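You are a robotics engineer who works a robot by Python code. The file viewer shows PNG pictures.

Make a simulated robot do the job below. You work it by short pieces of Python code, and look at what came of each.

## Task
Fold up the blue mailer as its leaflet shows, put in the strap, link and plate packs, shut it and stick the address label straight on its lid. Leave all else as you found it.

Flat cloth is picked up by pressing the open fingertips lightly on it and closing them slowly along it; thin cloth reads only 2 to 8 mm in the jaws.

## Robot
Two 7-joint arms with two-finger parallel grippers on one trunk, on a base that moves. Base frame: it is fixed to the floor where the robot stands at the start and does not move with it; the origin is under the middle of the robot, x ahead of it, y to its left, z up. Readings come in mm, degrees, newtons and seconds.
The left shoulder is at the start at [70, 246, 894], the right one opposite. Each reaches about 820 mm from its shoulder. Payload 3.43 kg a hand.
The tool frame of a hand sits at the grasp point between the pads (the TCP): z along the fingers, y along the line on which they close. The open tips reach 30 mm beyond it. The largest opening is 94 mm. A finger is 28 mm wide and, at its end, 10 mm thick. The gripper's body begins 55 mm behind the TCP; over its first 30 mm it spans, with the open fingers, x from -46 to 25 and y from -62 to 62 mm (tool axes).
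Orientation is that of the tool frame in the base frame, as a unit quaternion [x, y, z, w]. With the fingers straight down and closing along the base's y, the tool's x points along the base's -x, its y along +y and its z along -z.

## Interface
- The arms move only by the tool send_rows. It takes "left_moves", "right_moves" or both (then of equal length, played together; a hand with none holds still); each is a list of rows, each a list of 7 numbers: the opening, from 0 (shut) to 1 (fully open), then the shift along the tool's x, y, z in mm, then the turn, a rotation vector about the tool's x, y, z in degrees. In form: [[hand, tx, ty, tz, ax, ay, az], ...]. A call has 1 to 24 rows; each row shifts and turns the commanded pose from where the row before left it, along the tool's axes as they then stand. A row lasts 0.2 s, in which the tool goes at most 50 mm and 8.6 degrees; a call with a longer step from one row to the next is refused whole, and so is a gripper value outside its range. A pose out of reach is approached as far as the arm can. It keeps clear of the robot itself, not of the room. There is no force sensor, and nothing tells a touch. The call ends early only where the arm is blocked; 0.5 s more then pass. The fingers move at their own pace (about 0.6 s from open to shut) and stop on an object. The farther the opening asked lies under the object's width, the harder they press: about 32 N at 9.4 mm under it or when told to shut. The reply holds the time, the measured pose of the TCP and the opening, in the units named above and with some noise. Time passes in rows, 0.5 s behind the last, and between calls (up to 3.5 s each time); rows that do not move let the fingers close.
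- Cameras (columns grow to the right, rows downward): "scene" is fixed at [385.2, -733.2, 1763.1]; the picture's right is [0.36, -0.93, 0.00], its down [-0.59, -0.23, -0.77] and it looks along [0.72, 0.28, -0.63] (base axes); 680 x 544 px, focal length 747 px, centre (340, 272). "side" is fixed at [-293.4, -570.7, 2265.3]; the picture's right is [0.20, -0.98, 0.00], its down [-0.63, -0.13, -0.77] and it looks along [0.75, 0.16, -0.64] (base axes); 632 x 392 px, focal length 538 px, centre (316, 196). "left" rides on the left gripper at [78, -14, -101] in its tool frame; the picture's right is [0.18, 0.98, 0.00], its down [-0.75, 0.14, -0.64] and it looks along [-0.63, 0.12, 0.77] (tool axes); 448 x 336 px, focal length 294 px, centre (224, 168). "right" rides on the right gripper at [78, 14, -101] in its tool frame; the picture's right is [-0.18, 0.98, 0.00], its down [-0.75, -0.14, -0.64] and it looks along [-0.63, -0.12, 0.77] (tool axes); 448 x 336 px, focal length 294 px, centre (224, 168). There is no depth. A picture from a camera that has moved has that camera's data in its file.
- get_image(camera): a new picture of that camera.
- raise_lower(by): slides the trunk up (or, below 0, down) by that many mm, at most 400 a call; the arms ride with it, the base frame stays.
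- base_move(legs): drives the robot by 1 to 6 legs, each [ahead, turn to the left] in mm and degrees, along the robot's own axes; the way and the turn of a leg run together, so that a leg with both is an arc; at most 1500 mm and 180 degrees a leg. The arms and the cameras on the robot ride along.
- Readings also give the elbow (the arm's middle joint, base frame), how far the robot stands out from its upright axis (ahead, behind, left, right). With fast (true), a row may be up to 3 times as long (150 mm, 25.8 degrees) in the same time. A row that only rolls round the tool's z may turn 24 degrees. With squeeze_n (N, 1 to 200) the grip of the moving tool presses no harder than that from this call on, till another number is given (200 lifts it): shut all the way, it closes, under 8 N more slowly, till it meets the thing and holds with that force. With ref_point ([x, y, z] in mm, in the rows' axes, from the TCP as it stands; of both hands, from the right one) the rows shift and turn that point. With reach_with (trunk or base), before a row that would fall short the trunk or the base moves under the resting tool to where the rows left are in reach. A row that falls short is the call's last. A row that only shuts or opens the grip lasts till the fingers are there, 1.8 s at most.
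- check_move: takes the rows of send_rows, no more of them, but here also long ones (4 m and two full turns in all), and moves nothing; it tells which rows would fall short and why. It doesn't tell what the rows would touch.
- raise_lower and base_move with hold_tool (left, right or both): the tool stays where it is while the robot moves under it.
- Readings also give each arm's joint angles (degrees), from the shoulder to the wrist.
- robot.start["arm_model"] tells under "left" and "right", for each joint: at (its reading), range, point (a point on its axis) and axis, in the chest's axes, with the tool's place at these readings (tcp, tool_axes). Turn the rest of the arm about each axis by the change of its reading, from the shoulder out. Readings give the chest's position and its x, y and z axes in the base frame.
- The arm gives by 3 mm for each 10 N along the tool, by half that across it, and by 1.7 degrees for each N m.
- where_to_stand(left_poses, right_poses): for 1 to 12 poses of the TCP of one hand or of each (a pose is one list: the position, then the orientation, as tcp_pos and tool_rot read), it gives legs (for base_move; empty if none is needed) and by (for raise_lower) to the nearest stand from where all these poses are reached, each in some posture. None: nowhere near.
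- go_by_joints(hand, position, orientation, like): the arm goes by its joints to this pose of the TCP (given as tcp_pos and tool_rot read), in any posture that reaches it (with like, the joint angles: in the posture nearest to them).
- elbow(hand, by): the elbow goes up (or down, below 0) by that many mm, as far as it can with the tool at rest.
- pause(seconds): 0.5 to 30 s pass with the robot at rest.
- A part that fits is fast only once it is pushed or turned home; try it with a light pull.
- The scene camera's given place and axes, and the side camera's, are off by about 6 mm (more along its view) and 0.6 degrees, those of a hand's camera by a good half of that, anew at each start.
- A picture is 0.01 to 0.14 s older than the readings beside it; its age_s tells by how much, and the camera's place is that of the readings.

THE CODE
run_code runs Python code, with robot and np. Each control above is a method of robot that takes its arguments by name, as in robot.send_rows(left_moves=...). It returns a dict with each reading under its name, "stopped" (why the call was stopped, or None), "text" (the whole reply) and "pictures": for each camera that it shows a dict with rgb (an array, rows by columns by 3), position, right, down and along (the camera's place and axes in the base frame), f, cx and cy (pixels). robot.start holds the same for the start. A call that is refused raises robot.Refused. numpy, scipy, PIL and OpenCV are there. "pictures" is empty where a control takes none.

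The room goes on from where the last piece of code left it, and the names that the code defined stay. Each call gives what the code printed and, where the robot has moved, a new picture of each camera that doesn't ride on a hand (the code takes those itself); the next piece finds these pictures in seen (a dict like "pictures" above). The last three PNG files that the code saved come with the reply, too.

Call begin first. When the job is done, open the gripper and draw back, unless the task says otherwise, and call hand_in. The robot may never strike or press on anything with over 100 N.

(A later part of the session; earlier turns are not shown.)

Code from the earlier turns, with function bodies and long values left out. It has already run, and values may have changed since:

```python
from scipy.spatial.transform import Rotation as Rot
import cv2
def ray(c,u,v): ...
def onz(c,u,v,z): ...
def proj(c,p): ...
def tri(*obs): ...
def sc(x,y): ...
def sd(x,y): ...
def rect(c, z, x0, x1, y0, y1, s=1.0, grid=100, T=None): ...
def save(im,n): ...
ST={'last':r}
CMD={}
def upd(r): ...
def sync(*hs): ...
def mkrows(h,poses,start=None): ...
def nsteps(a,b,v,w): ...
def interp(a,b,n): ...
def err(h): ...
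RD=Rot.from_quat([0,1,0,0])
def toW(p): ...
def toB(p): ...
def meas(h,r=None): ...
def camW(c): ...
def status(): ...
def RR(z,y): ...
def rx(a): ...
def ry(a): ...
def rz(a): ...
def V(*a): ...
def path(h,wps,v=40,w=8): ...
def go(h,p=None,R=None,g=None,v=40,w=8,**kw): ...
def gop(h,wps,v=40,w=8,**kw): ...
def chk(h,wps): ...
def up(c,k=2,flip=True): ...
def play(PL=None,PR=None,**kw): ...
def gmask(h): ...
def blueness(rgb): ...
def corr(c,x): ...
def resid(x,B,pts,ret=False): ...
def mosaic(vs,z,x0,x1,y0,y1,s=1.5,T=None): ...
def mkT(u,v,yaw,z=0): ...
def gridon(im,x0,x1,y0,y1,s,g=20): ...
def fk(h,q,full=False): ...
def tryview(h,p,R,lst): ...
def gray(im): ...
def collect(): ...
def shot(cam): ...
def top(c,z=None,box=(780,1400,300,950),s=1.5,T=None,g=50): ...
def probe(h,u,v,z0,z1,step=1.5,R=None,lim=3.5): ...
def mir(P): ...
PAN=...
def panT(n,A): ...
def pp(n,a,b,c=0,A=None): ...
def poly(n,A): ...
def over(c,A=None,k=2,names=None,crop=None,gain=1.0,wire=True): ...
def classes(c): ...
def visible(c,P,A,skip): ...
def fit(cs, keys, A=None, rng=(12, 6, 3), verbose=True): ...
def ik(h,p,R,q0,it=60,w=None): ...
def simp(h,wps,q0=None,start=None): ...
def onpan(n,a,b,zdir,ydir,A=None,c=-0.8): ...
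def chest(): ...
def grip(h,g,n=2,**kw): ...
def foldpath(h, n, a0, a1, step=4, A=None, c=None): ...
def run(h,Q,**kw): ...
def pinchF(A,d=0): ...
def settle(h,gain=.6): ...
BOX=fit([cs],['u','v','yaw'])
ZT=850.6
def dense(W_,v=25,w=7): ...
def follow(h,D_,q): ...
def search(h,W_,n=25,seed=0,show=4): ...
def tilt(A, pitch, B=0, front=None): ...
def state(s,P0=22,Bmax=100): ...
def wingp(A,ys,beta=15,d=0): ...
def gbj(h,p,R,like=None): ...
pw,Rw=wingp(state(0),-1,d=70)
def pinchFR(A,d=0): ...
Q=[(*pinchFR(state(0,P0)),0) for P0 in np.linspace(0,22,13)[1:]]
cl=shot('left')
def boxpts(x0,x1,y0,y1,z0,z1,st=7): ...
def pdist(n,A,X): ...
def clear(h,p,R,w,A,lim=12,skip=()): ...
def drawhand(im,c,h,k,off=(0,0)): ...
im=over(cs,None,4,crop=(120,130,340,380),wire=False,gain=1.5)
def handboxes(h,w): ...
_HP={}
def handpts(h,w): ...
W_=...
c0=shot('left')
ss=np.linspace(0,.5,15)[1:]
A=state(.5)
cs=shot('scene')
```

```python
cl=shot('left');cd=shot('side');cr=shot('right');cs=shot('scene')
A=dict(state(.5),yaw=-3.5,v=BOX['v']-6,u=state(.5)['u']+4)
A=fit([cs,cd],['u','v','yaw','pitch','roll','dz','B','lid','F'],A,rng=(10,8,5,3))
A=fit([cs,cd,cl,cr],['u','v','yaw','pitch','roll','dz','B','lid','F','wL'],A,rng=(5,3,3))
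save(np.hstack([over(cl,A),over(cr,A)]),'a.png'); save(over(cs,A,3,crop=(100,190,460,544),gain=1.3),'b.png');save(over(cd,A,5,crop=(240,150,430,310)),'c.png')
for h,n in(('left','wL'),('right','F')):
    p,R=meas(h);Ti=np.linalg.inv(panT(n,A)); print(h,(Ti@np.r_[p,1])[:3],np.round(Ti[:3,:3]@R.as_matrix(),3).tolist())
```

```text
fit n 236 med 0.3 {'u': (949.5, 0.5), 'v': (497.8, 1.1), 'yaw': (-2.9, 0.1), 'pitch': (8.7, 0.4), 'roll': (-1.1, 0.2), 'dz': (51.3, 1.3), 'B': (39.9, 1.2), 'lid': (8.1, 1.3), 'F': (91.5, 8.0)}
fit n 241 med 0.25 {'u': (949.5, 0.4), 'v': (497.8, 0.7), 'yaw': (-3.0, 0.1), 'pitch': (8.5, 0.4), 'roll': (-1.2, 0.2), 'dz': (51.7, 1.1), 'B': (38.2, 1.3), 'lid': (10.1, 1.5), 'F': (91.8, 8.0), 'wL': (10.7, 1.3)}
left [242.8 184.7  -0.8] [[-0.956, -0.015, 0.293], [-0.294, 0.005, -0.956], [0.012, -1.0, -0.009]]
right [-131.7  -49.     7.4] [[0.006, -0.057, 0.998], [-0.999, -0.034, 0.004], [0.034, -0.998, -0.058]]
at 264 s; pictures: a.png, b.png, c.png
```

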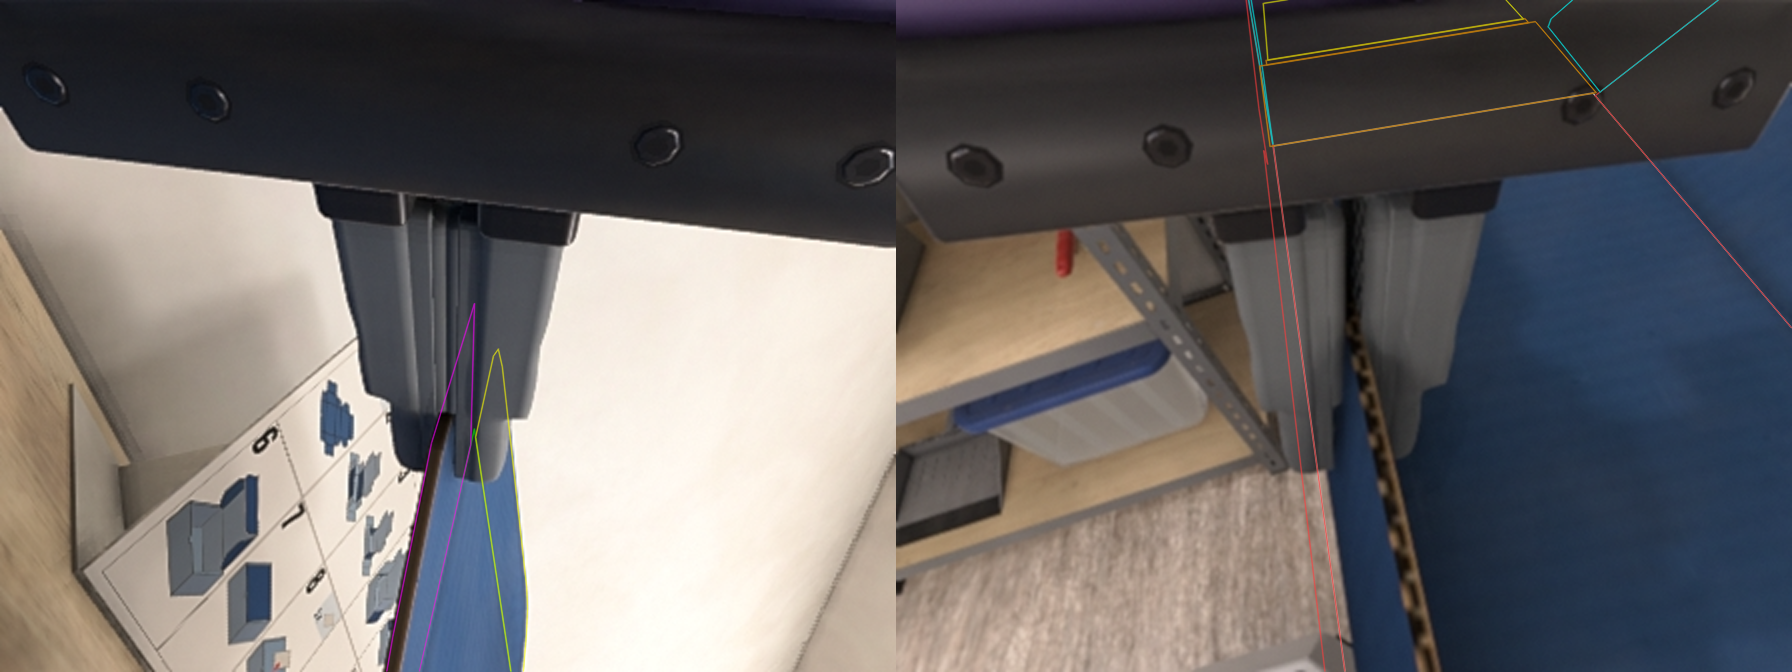

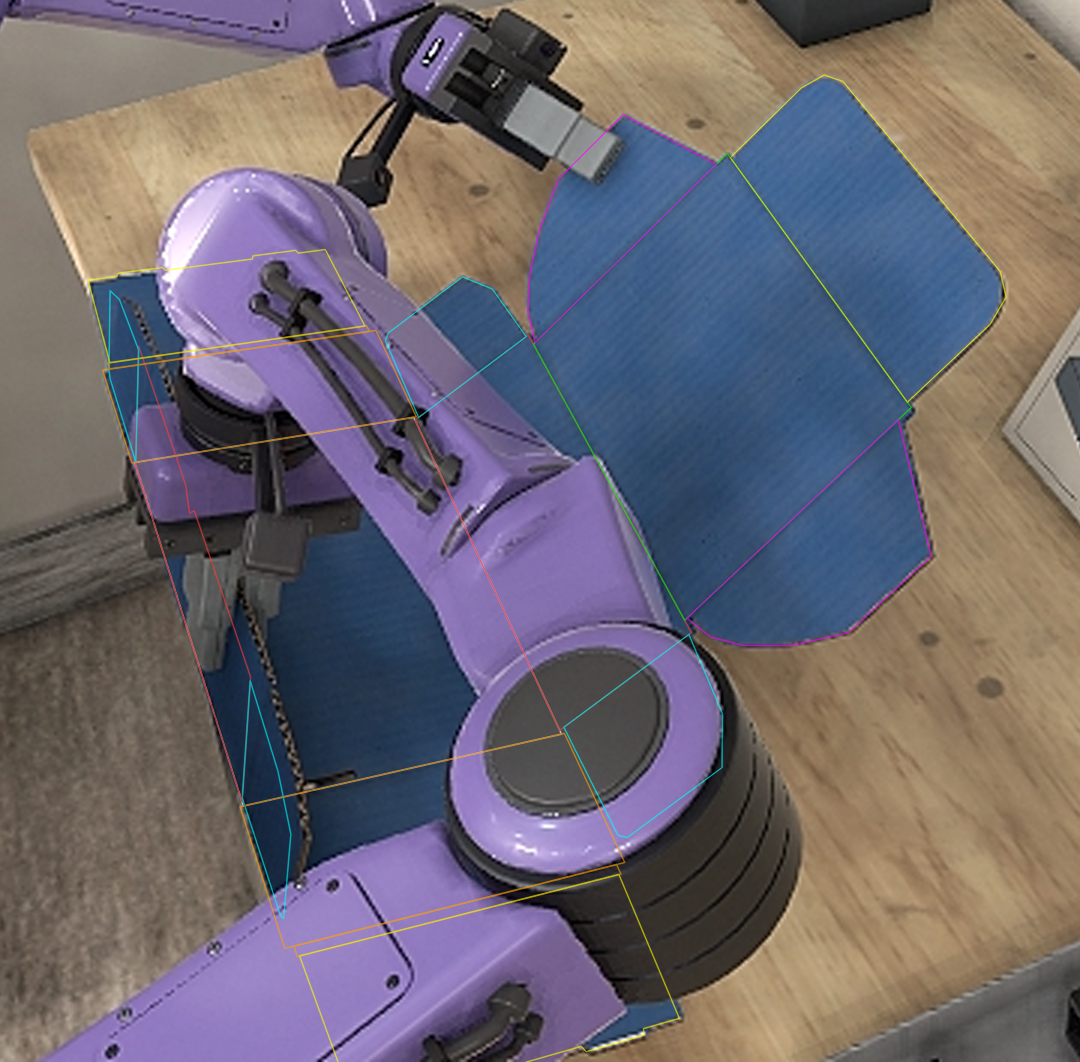

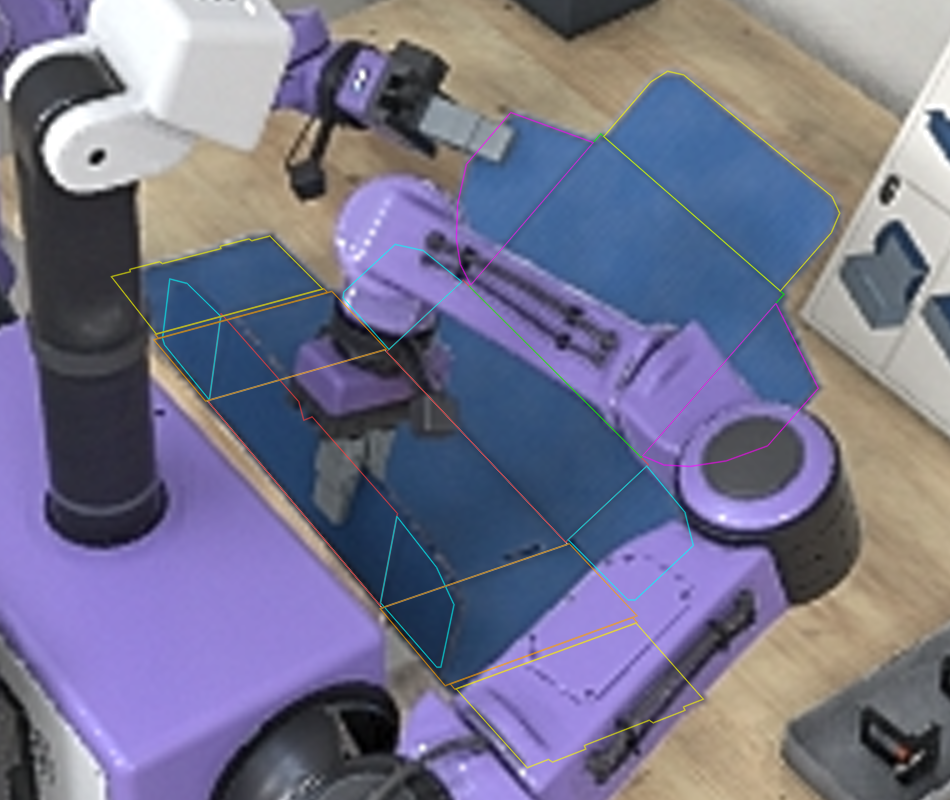

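```python
def T4(p,R):
    T=np.eye(4);T[:3,:3]=R.as_matrix();T[:3,3]=p;return T
def pR(T): return T[:3,3].copy(),Rot.from_matrix(T[:3,:3])
GLw=T4(V(242.8,184.7,-1.4),RR((.293,-.956,0),(0,0,-1)))
def lw(A): return pR(panT('wL',A)@GLw)
ss=np.linspace(.5,1,17)[1:]
PLs=[(*lw(state(s_)),0) for s_ in ss]
d0=CMD['left'][0]-lw(state(.5))[0]; print(d0)
PLs=[(p+d0*max(0,1-(i+1)/5),R,g) for i,(p,R,g) in enumerate(PLs)]
play(PL=PLs[:8],PR=[(*pinchFR(state(s_)),0) for s_ in ss[:8]]); status()
play(PL=PLs[8:],PR=[(*pinchFR(state(s_)),0) for s_ in ss[8:]]); status()
cl=shot('left');cd=shot('side');cr=shot('right');cs=shot('scene')
A=fit([cs,cd,cl],['u','v','yaw','B','lid','wL'],state(1),rng=(8,5,3))
save(np.hstack([over(cl,A),over(cr,A)]),'a.png'); save(over(cs,A,3,crop=(100,150,460,544),gain=1.3),'b.png');save(over(cd,A,5,crop=(240,150,430,310)),'c.png')
```

```text
[  5.7 -18.5   1.4]
left [1087.7  690.  1016.9] w 1.9 err [ 2.4  0.5 -0.7] [-0.2 -0.2  0.6] q [106, 79, 49, 86, 56, -100, -65] elb [ 745.4  865.7 1106. ]
right [884.1 454.3 934.5] w 7.3 err [-1.2  0.3 -1.9] [0.1 0.4 0.1] q [106, -1, 83, 103, -40, -93, 38] elb [ 945.4  124.8 1178.7]
base [597.  336.6] 0.3 chest [ 600.1  335.4 1099.9] t 266.1
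left [1004.5  690.6 1018.3] w 1.9 err [0.9 1.4 1. ] [-0.4 -0.2  0.1] q [107, 88, 50, 94, 54, -115, -85] elb [ 704.7  872.3 1093.4]
right [878.2 453.7 913. ] w 7.3 err [-1.2 -0.3 -1.8] [0.1 0.2 0. ] q [106, -3, 80, 106, -49, -90, 42] elb [ 949.7  133.2 1179.3]
base [597.  336.6] 0.3 chest [ 599.5  336.3 1103.6] t 268.2
fit n 131 med 0.31 {'u': (952.8, 0.4), 'v': (504.4, 1.0), 'yaw': (0.3, 0.1), 'B': (93.4, 1.2), 'lid': (8.0, 1.6), 'wL': (1.4, 1.6)}
at 268 s; pictures: scene, side, a.png, b.png, c.png
```

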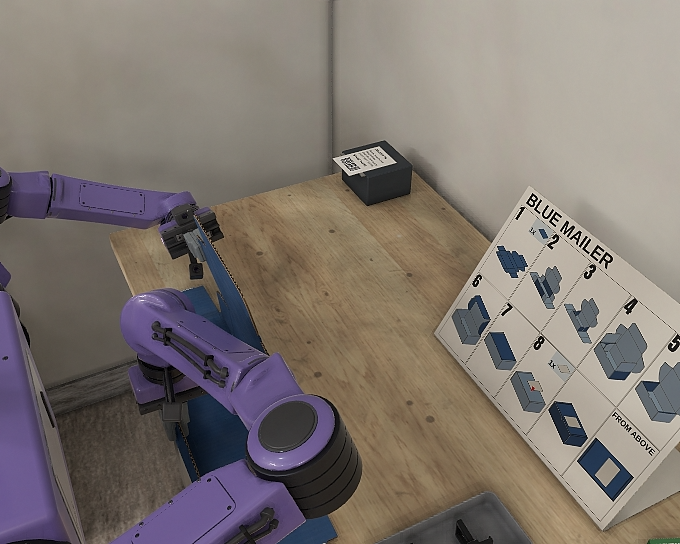

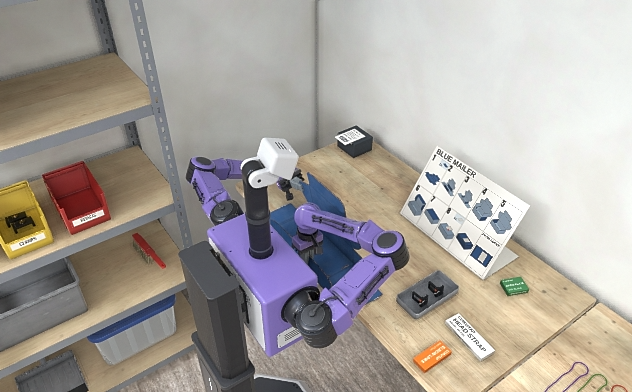

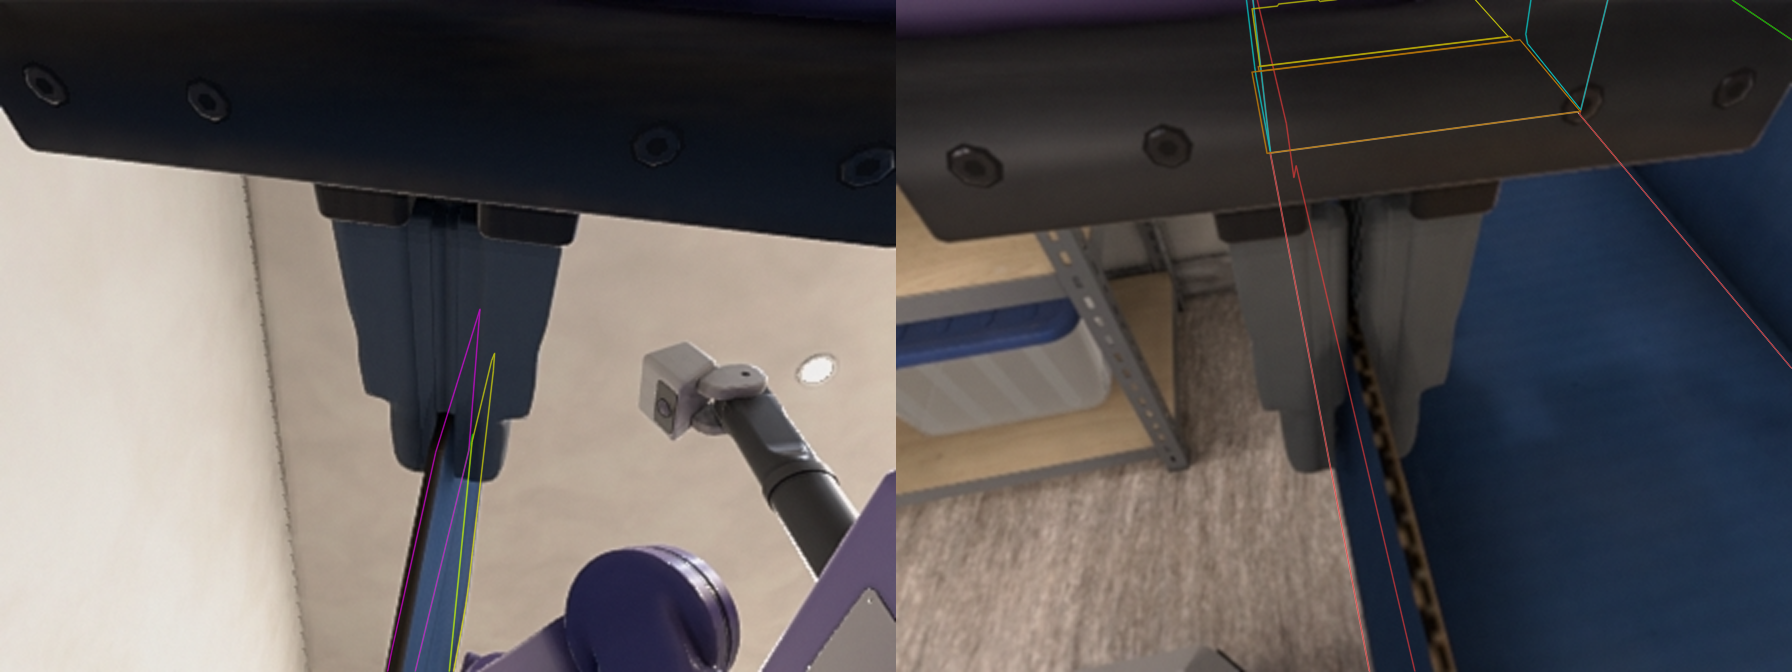

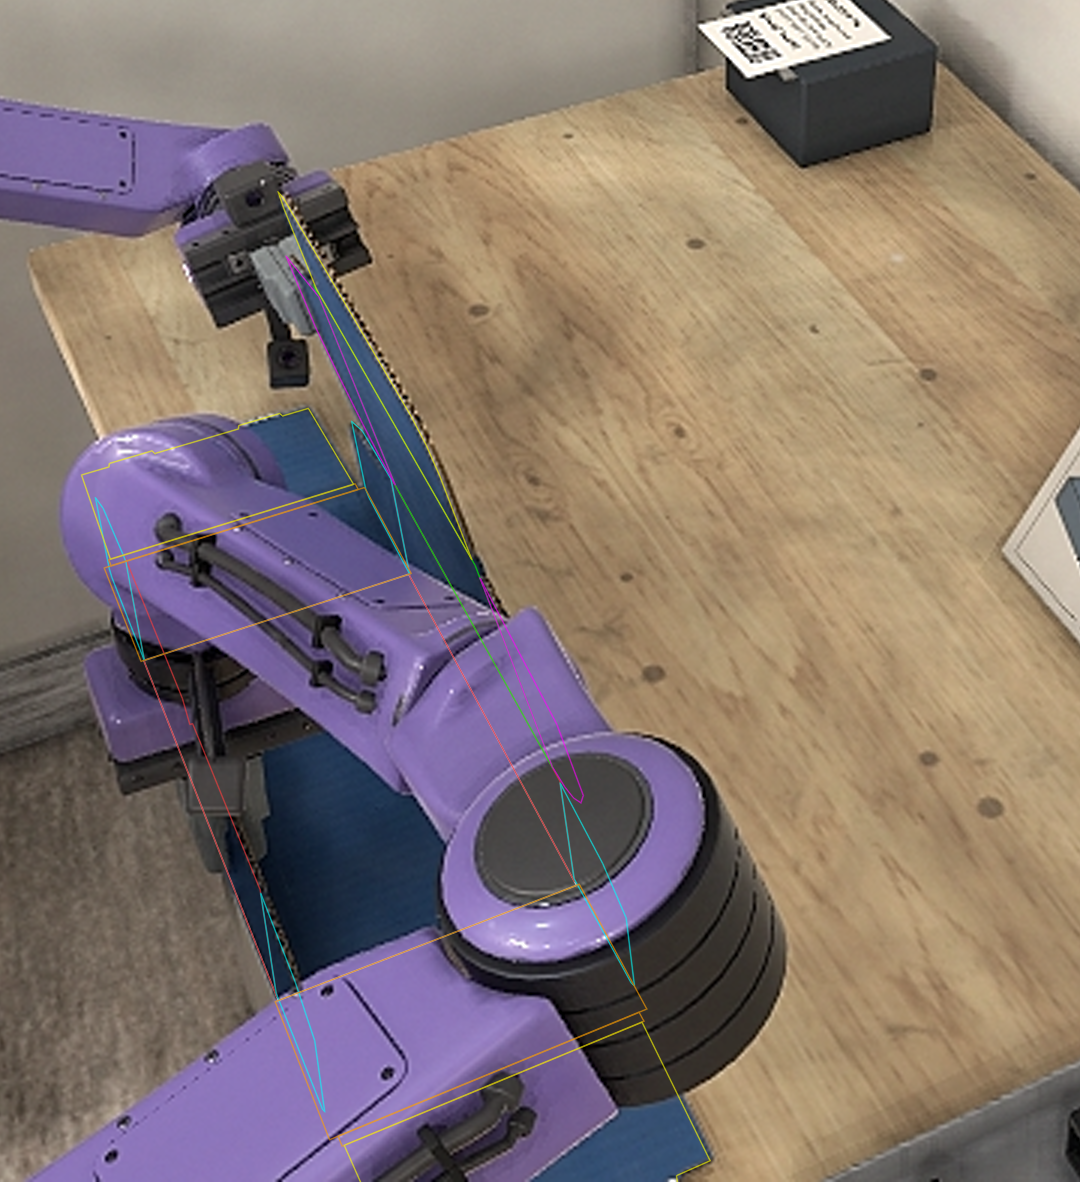

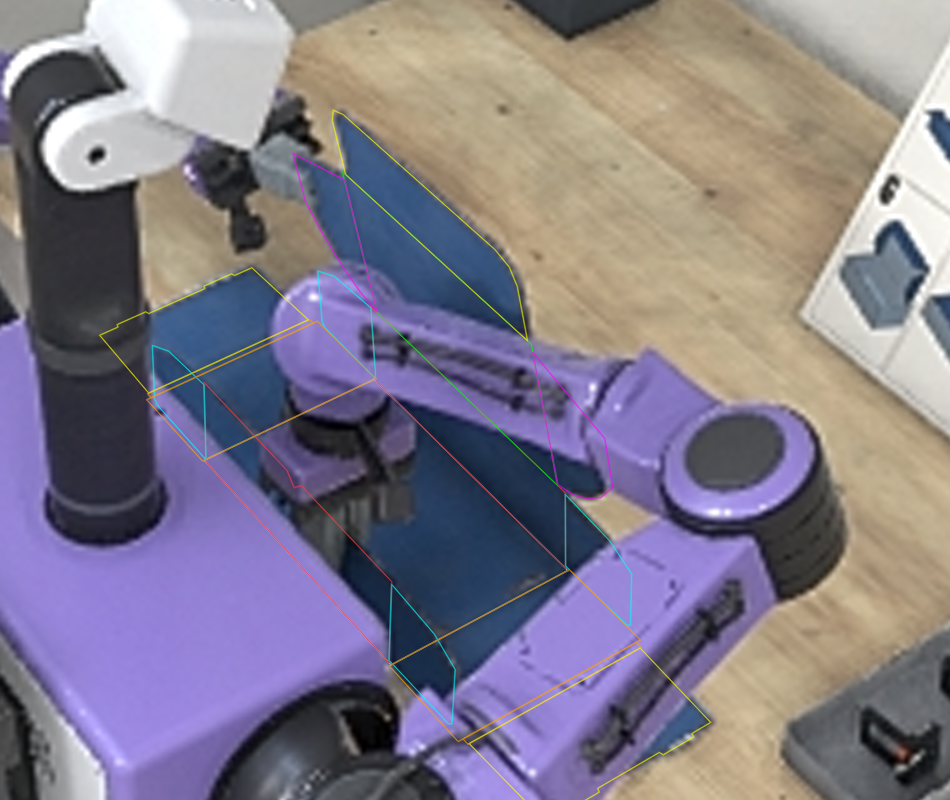

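```python
run('left',[(*lw(dict(BOX,B=b)),0) for b in np.linspace(100,60,11)[1:]]); print(err('left'),err('right'))
grip('right',.45); go('right',CMD['right'][0]+V(0,0,100),v=20)
Rh=rz(90)*RD
ph=pp('base',0,-255); go('right',[ph[0],ph[1],1010],Rh,1.0); go('right',[ph[0],ph[1],930],v=20); settle('right')
cl=shot('left');cd=shot('side');cr=shot('right');cs=shot('scene')
A=fit([cs,cd,cr],['u','v','yaw','B','lid'],dict(BOX,B=58),rng=(8,5,3))
save(over(cr,A),'a.png'); save(over(cs,A,3,crop=(100,150,460,544),gain=1.3),'b.png');save(over(cd,A,5,crop=(240,150,430,310)),'c.png')
for b in(120,135,142,148):
    A_=dict(A,B=b,wL=-12,lid=0); print(b,clear('left',*lw(A_),3,A_,25,skip=('wL',)),clear('right',V(ph[0],ph[1],883),Rh,94,A_,25,skip=('IR',)))
print(chk('left',[lw(dict(A,B=b,wL=-12*(b>100),lid=0)) for b in(80,100,120,135,148)])['text']); status()
```

```text
(array([ 1.4, -1. ,  1.6]), array([-0.2, -0. , -0. ])) (array([ 0.1,  1.4, -0.6]), array([-0. , -0.1,  0. ]))
fit n 277 med 0.35 {'u': (956.7, 0.2), 'v': (505.5, 0.2), 'yaw': (-0.2, 0.1), 'B': (58.8, 0.5), 'lid': (2.0, 0.6)}
120 {} {'f+:table': 2, 'f-:table': 2}
135 {} {'f+:table': 2, 'f-:table': 2}
142 {} {'f+:table': 2, 'f-:table': 2}
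148 {'f-:FeL': 17, 'cam:table': 24, 'cam:IL': 23} {'f+:table': 2, 'f-:table': 2}
every row is in reach
left [1116.8  688.8  997.8] w 1.9 err [ 1.4 -1.   1.2] [ 0.  -0.2 -0.2] q [102, 69, 47, 75, 66, -108, -55] elb [ 790.5  845.6 1107.3]
right [956.4 249.7 930.6] w 94.0 err [-0.2  0.4  0.6] [-0.1  0.2  0.2] q [103, 42, 81, 128, -51, -102, 27] elb [ 898.2  -77.1 1150.8]
base [597.  336.6] 0.3 chest [ 598.8  336.9 1099.9] t 276.8
at 277 s; pictures: scene, side, a.png, b.png, c.png
```

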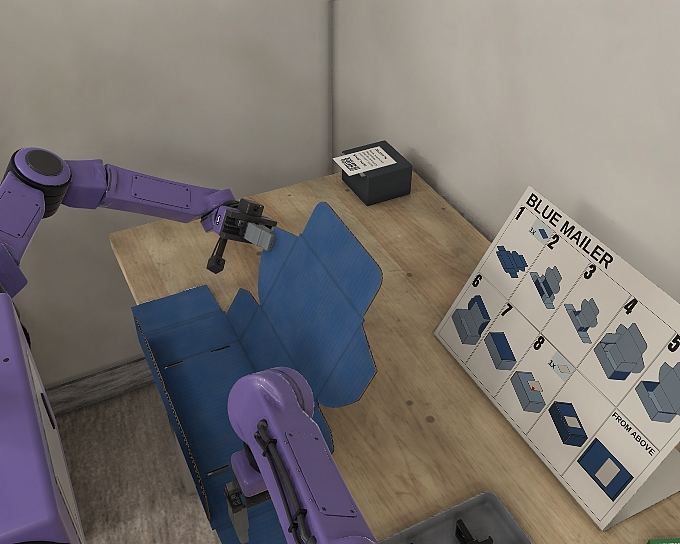

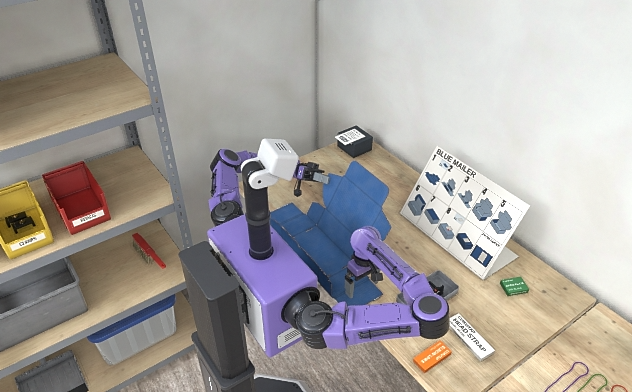

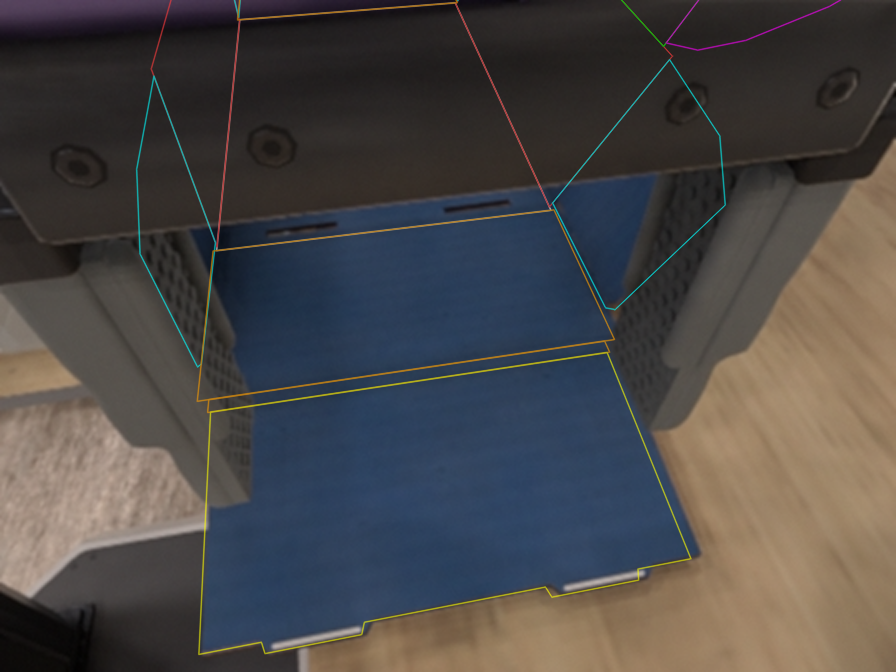

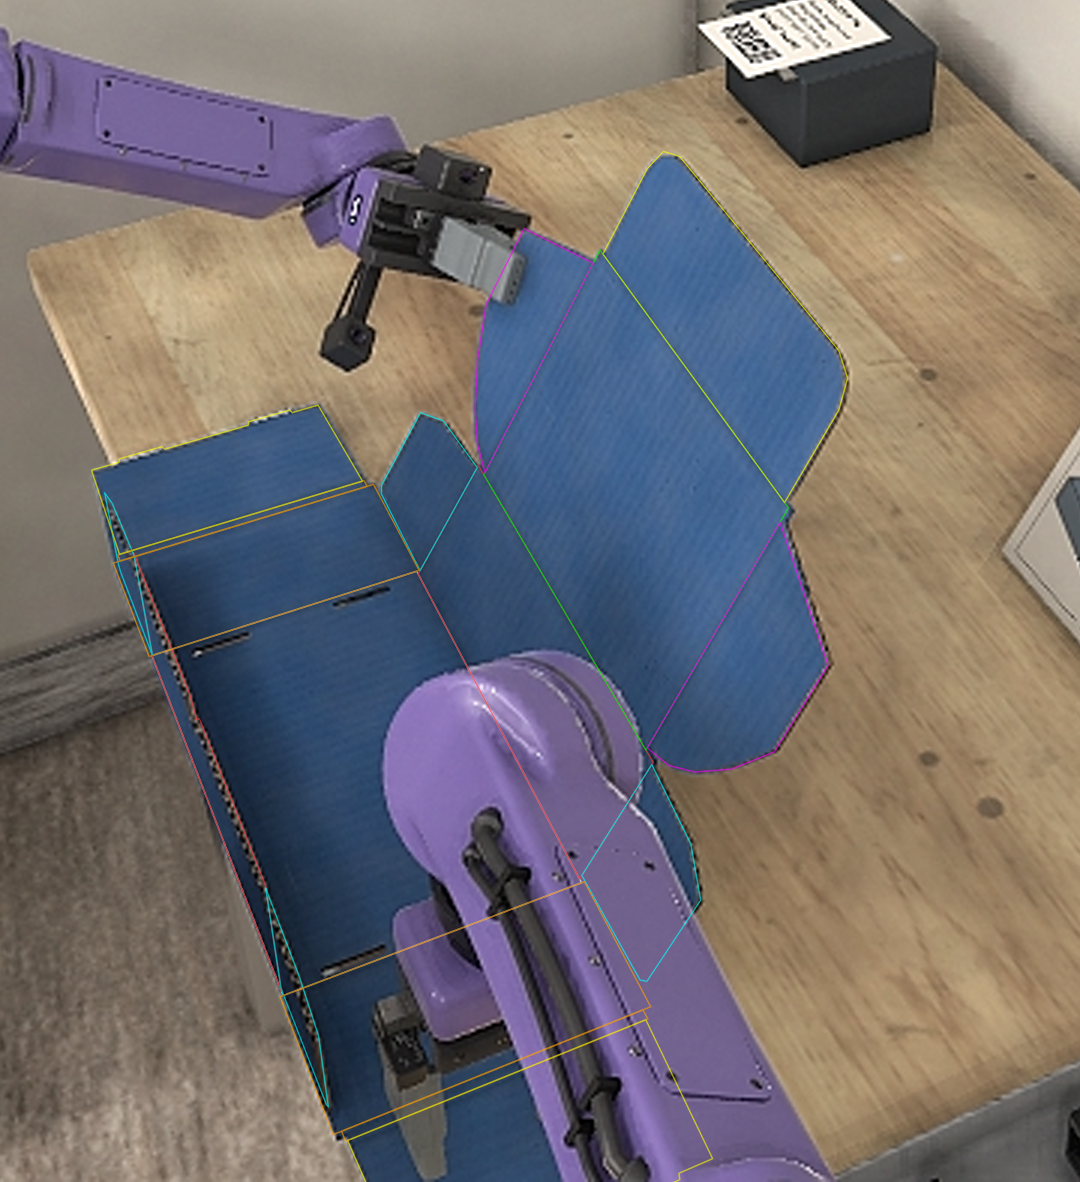

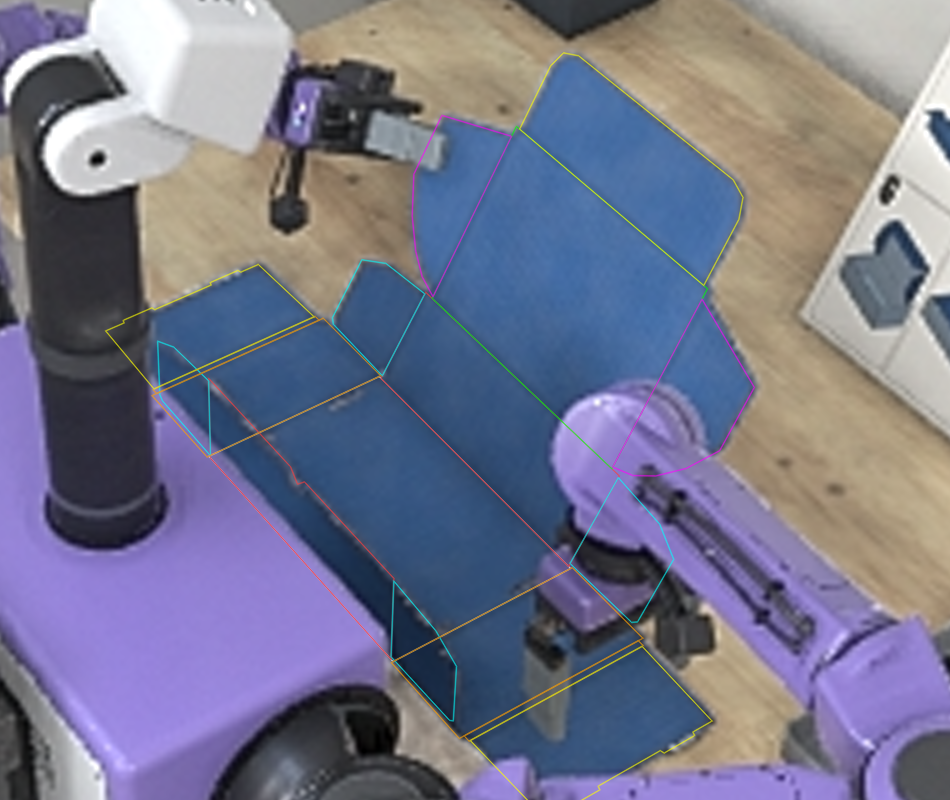

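```python
o,d=ray(cd,317,276); t=(165-o[1])/d[1]; print('chest corner',o+t*d)
BOX.update(u=A['u'],v=A['v'],yaw=A['yaw'])
ph=pp('base',12,-255); go('right',[ph[0],ph[1],892],g=.85,v=12); go('right',[ph[0],ph[1],879],v=3); print(err('right'))
def bw(b,lid=0): return lw(dict(BOX,B=b,wL=-12*np.clip((b-80)/40,0,1),lid=lid))
run('left',[(*bw(b),0) for b in np.linspace(60,125,18)[1:]]); status()
cl=shot('left');cd=shot('side');cr=shot('right');cs=shot('scene')
A=fit([cs,cd,cr],['u','v','yaw','B','lid','wL'],dict(BOX,B=120,lid=6,wL=-12),rng=(8,5,3))
save(over(cr,A),'a.png'); save(over(cs,A,3,crop=(50,150,410,544),gain=1.3),'b.png');save(over(cd,A,5,crop=(220,150,410,310)),'c.png')
```

```text
chest corner [ 720.8  165.  1191.9]
(array([-0.4,  0.6,  4. ]), array([-0. , -0. ,  0.2]))
left [ 953.4  688.8 1002. ] w 1.9 err [1.  0.6 2.7] [-0.3 -0.3  0.2] q [106, 88, 53, 95, 50, -132, -96] elb [ 701.9  873.2 1092.2]
right [967.4 251.  883. ] w 79.7 err [-0.5  0.6  4. ] [ 0.2 -0.1  0.4] q [95, 41, 79, 126, -61, -98, 24] elb [ 907.8  -72.6 1121.8]
base [597.  336.6] 0.3 chest [ 598.6  337.4 1103.6] t 283.2
fit n 215 med 0.38 {'u': (955.4, 0.2), 'v': (506.1, 0.2), 'yaw': (0.3, 0.1), 'B': (117.9, 0.4), 'lid': (7.9, 0.6), 'wL': (-11.3, 1.0)}
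at 283 s; pictures: scene, side, a.png, b.png, c.png
```

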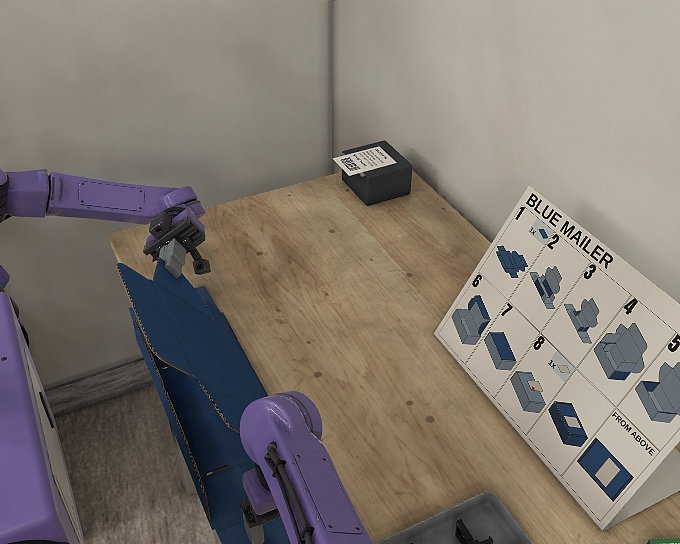

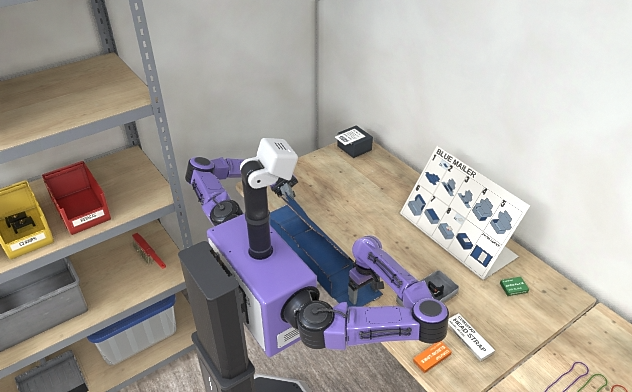

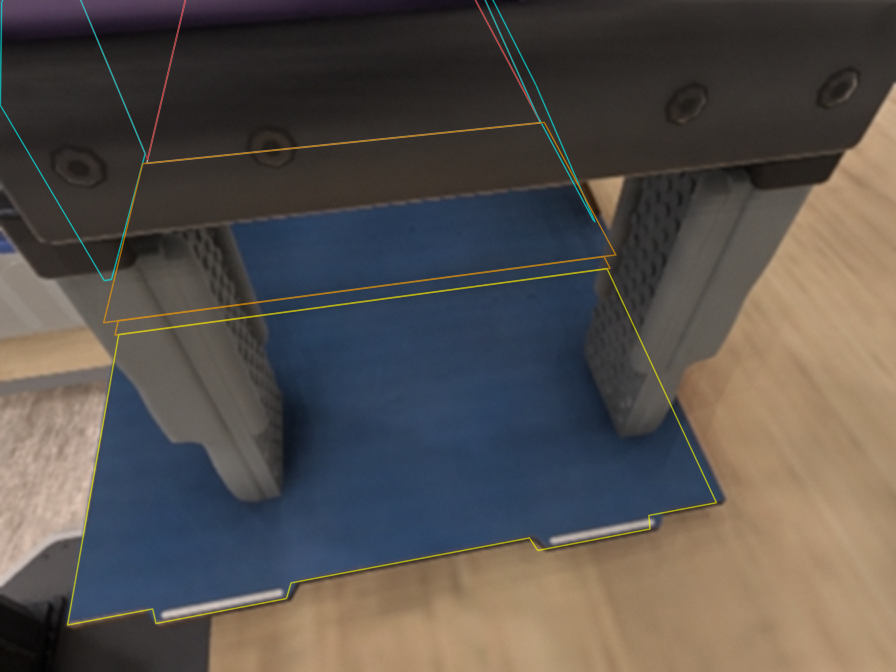

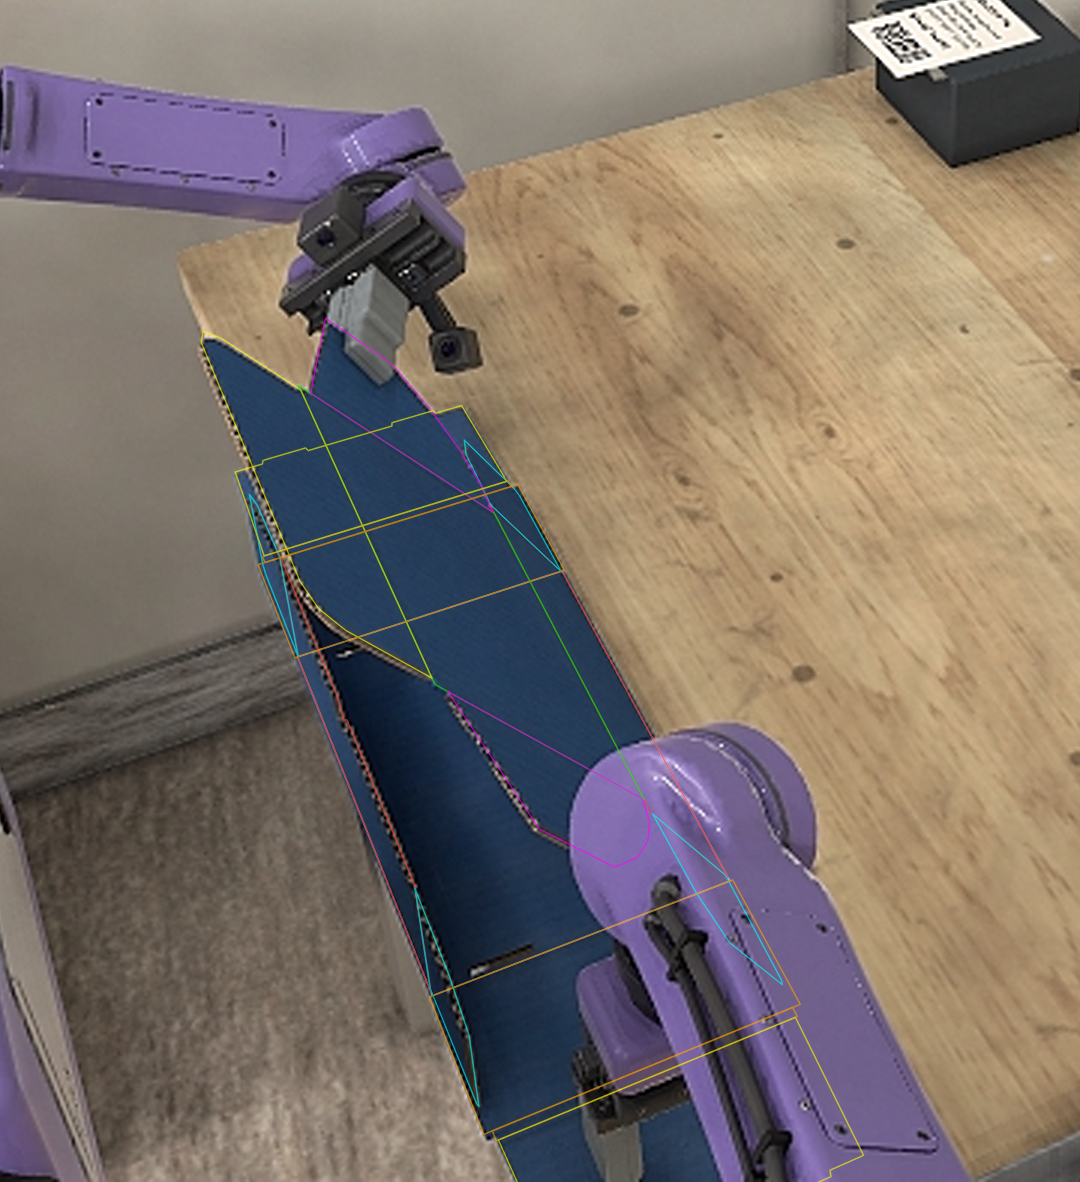

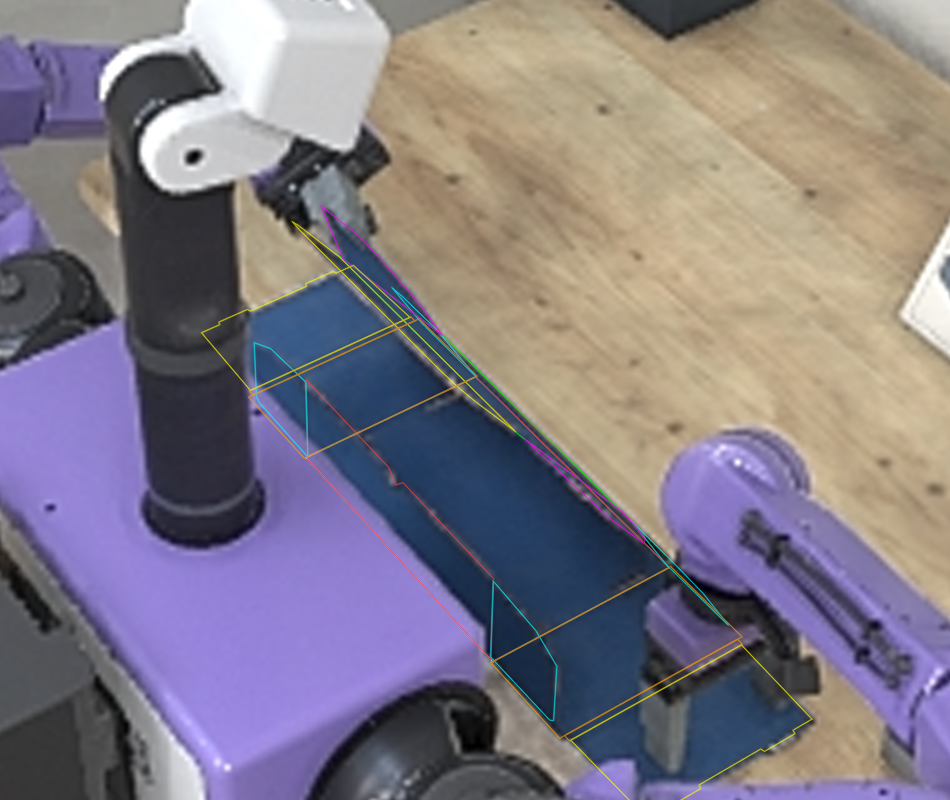

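```python
run('left',[(*bw(b,l),0) for b,l in zip(np.linspace(125,144,8)[1:],np.linspace(0,-5,8)[1:])]); print(err('left'))
cd=shot('side');cr=shot('right');cs=shot('scene')
A=fit([cs,cd,cr],['u','v','yaw','B','lid','wL'],dict(A,B=137,lid=3,wL=-12),rng=(8,5,3)); i1=over(cs,A,2,crop=(50,150,410,544),gain=1.3)
run('left',[(*bw(b,l),0) for b,l in zip(np.linspace(144,91,15)[1:],np.linspace(-5,-1,15)[1:])]); print(err('left'))
grip('left',.7); 
cd=shot('side');cr=shot('right');cs=shot('scene');cl=shot('left')
A=fit([cs,cd,cr],['u','v','yaw','B','lid','wL'],dict(A,B=89,lid=0,wL=0),rng=(8,5,3))
save(over(cl,A),'a.png'); save(np.hstack([i1,over(cs,A,2,crop=(50,150,410,544),gain=1.3)]),'b.png');save(over(cd,A,5,crop=(220,150,410,310)),'c.png')
```

```text
(array([-0.1, -0. ,  3.7]), array([-0.8, -0.8,  0.6]))
fit n 225 med 0.17 {'u': (956.4, 0.2), 'v': (504.1, 0.2), 'yaw': (0.2, 0.1), 'B': (137.4, 2.4), 'lid': (2.4, 3.4), 'wL': (-11.2, 2.2)}
(array([ 1. , -0.9,  0.2]), array([-0.3,  0.1, -0.6]))
fit n 217 med 0.4 {'u': (955.9, 0.3), 'v': (504.1, 0.2), 'yaw': (0.2, 0.1), 'B': (87.7, 0.7), 'lid': (3.2, 1.0), 'wL': (-1.5, 0.9)}
at 290 s; pictures: scene, side, a.png, b.png, c.png
```

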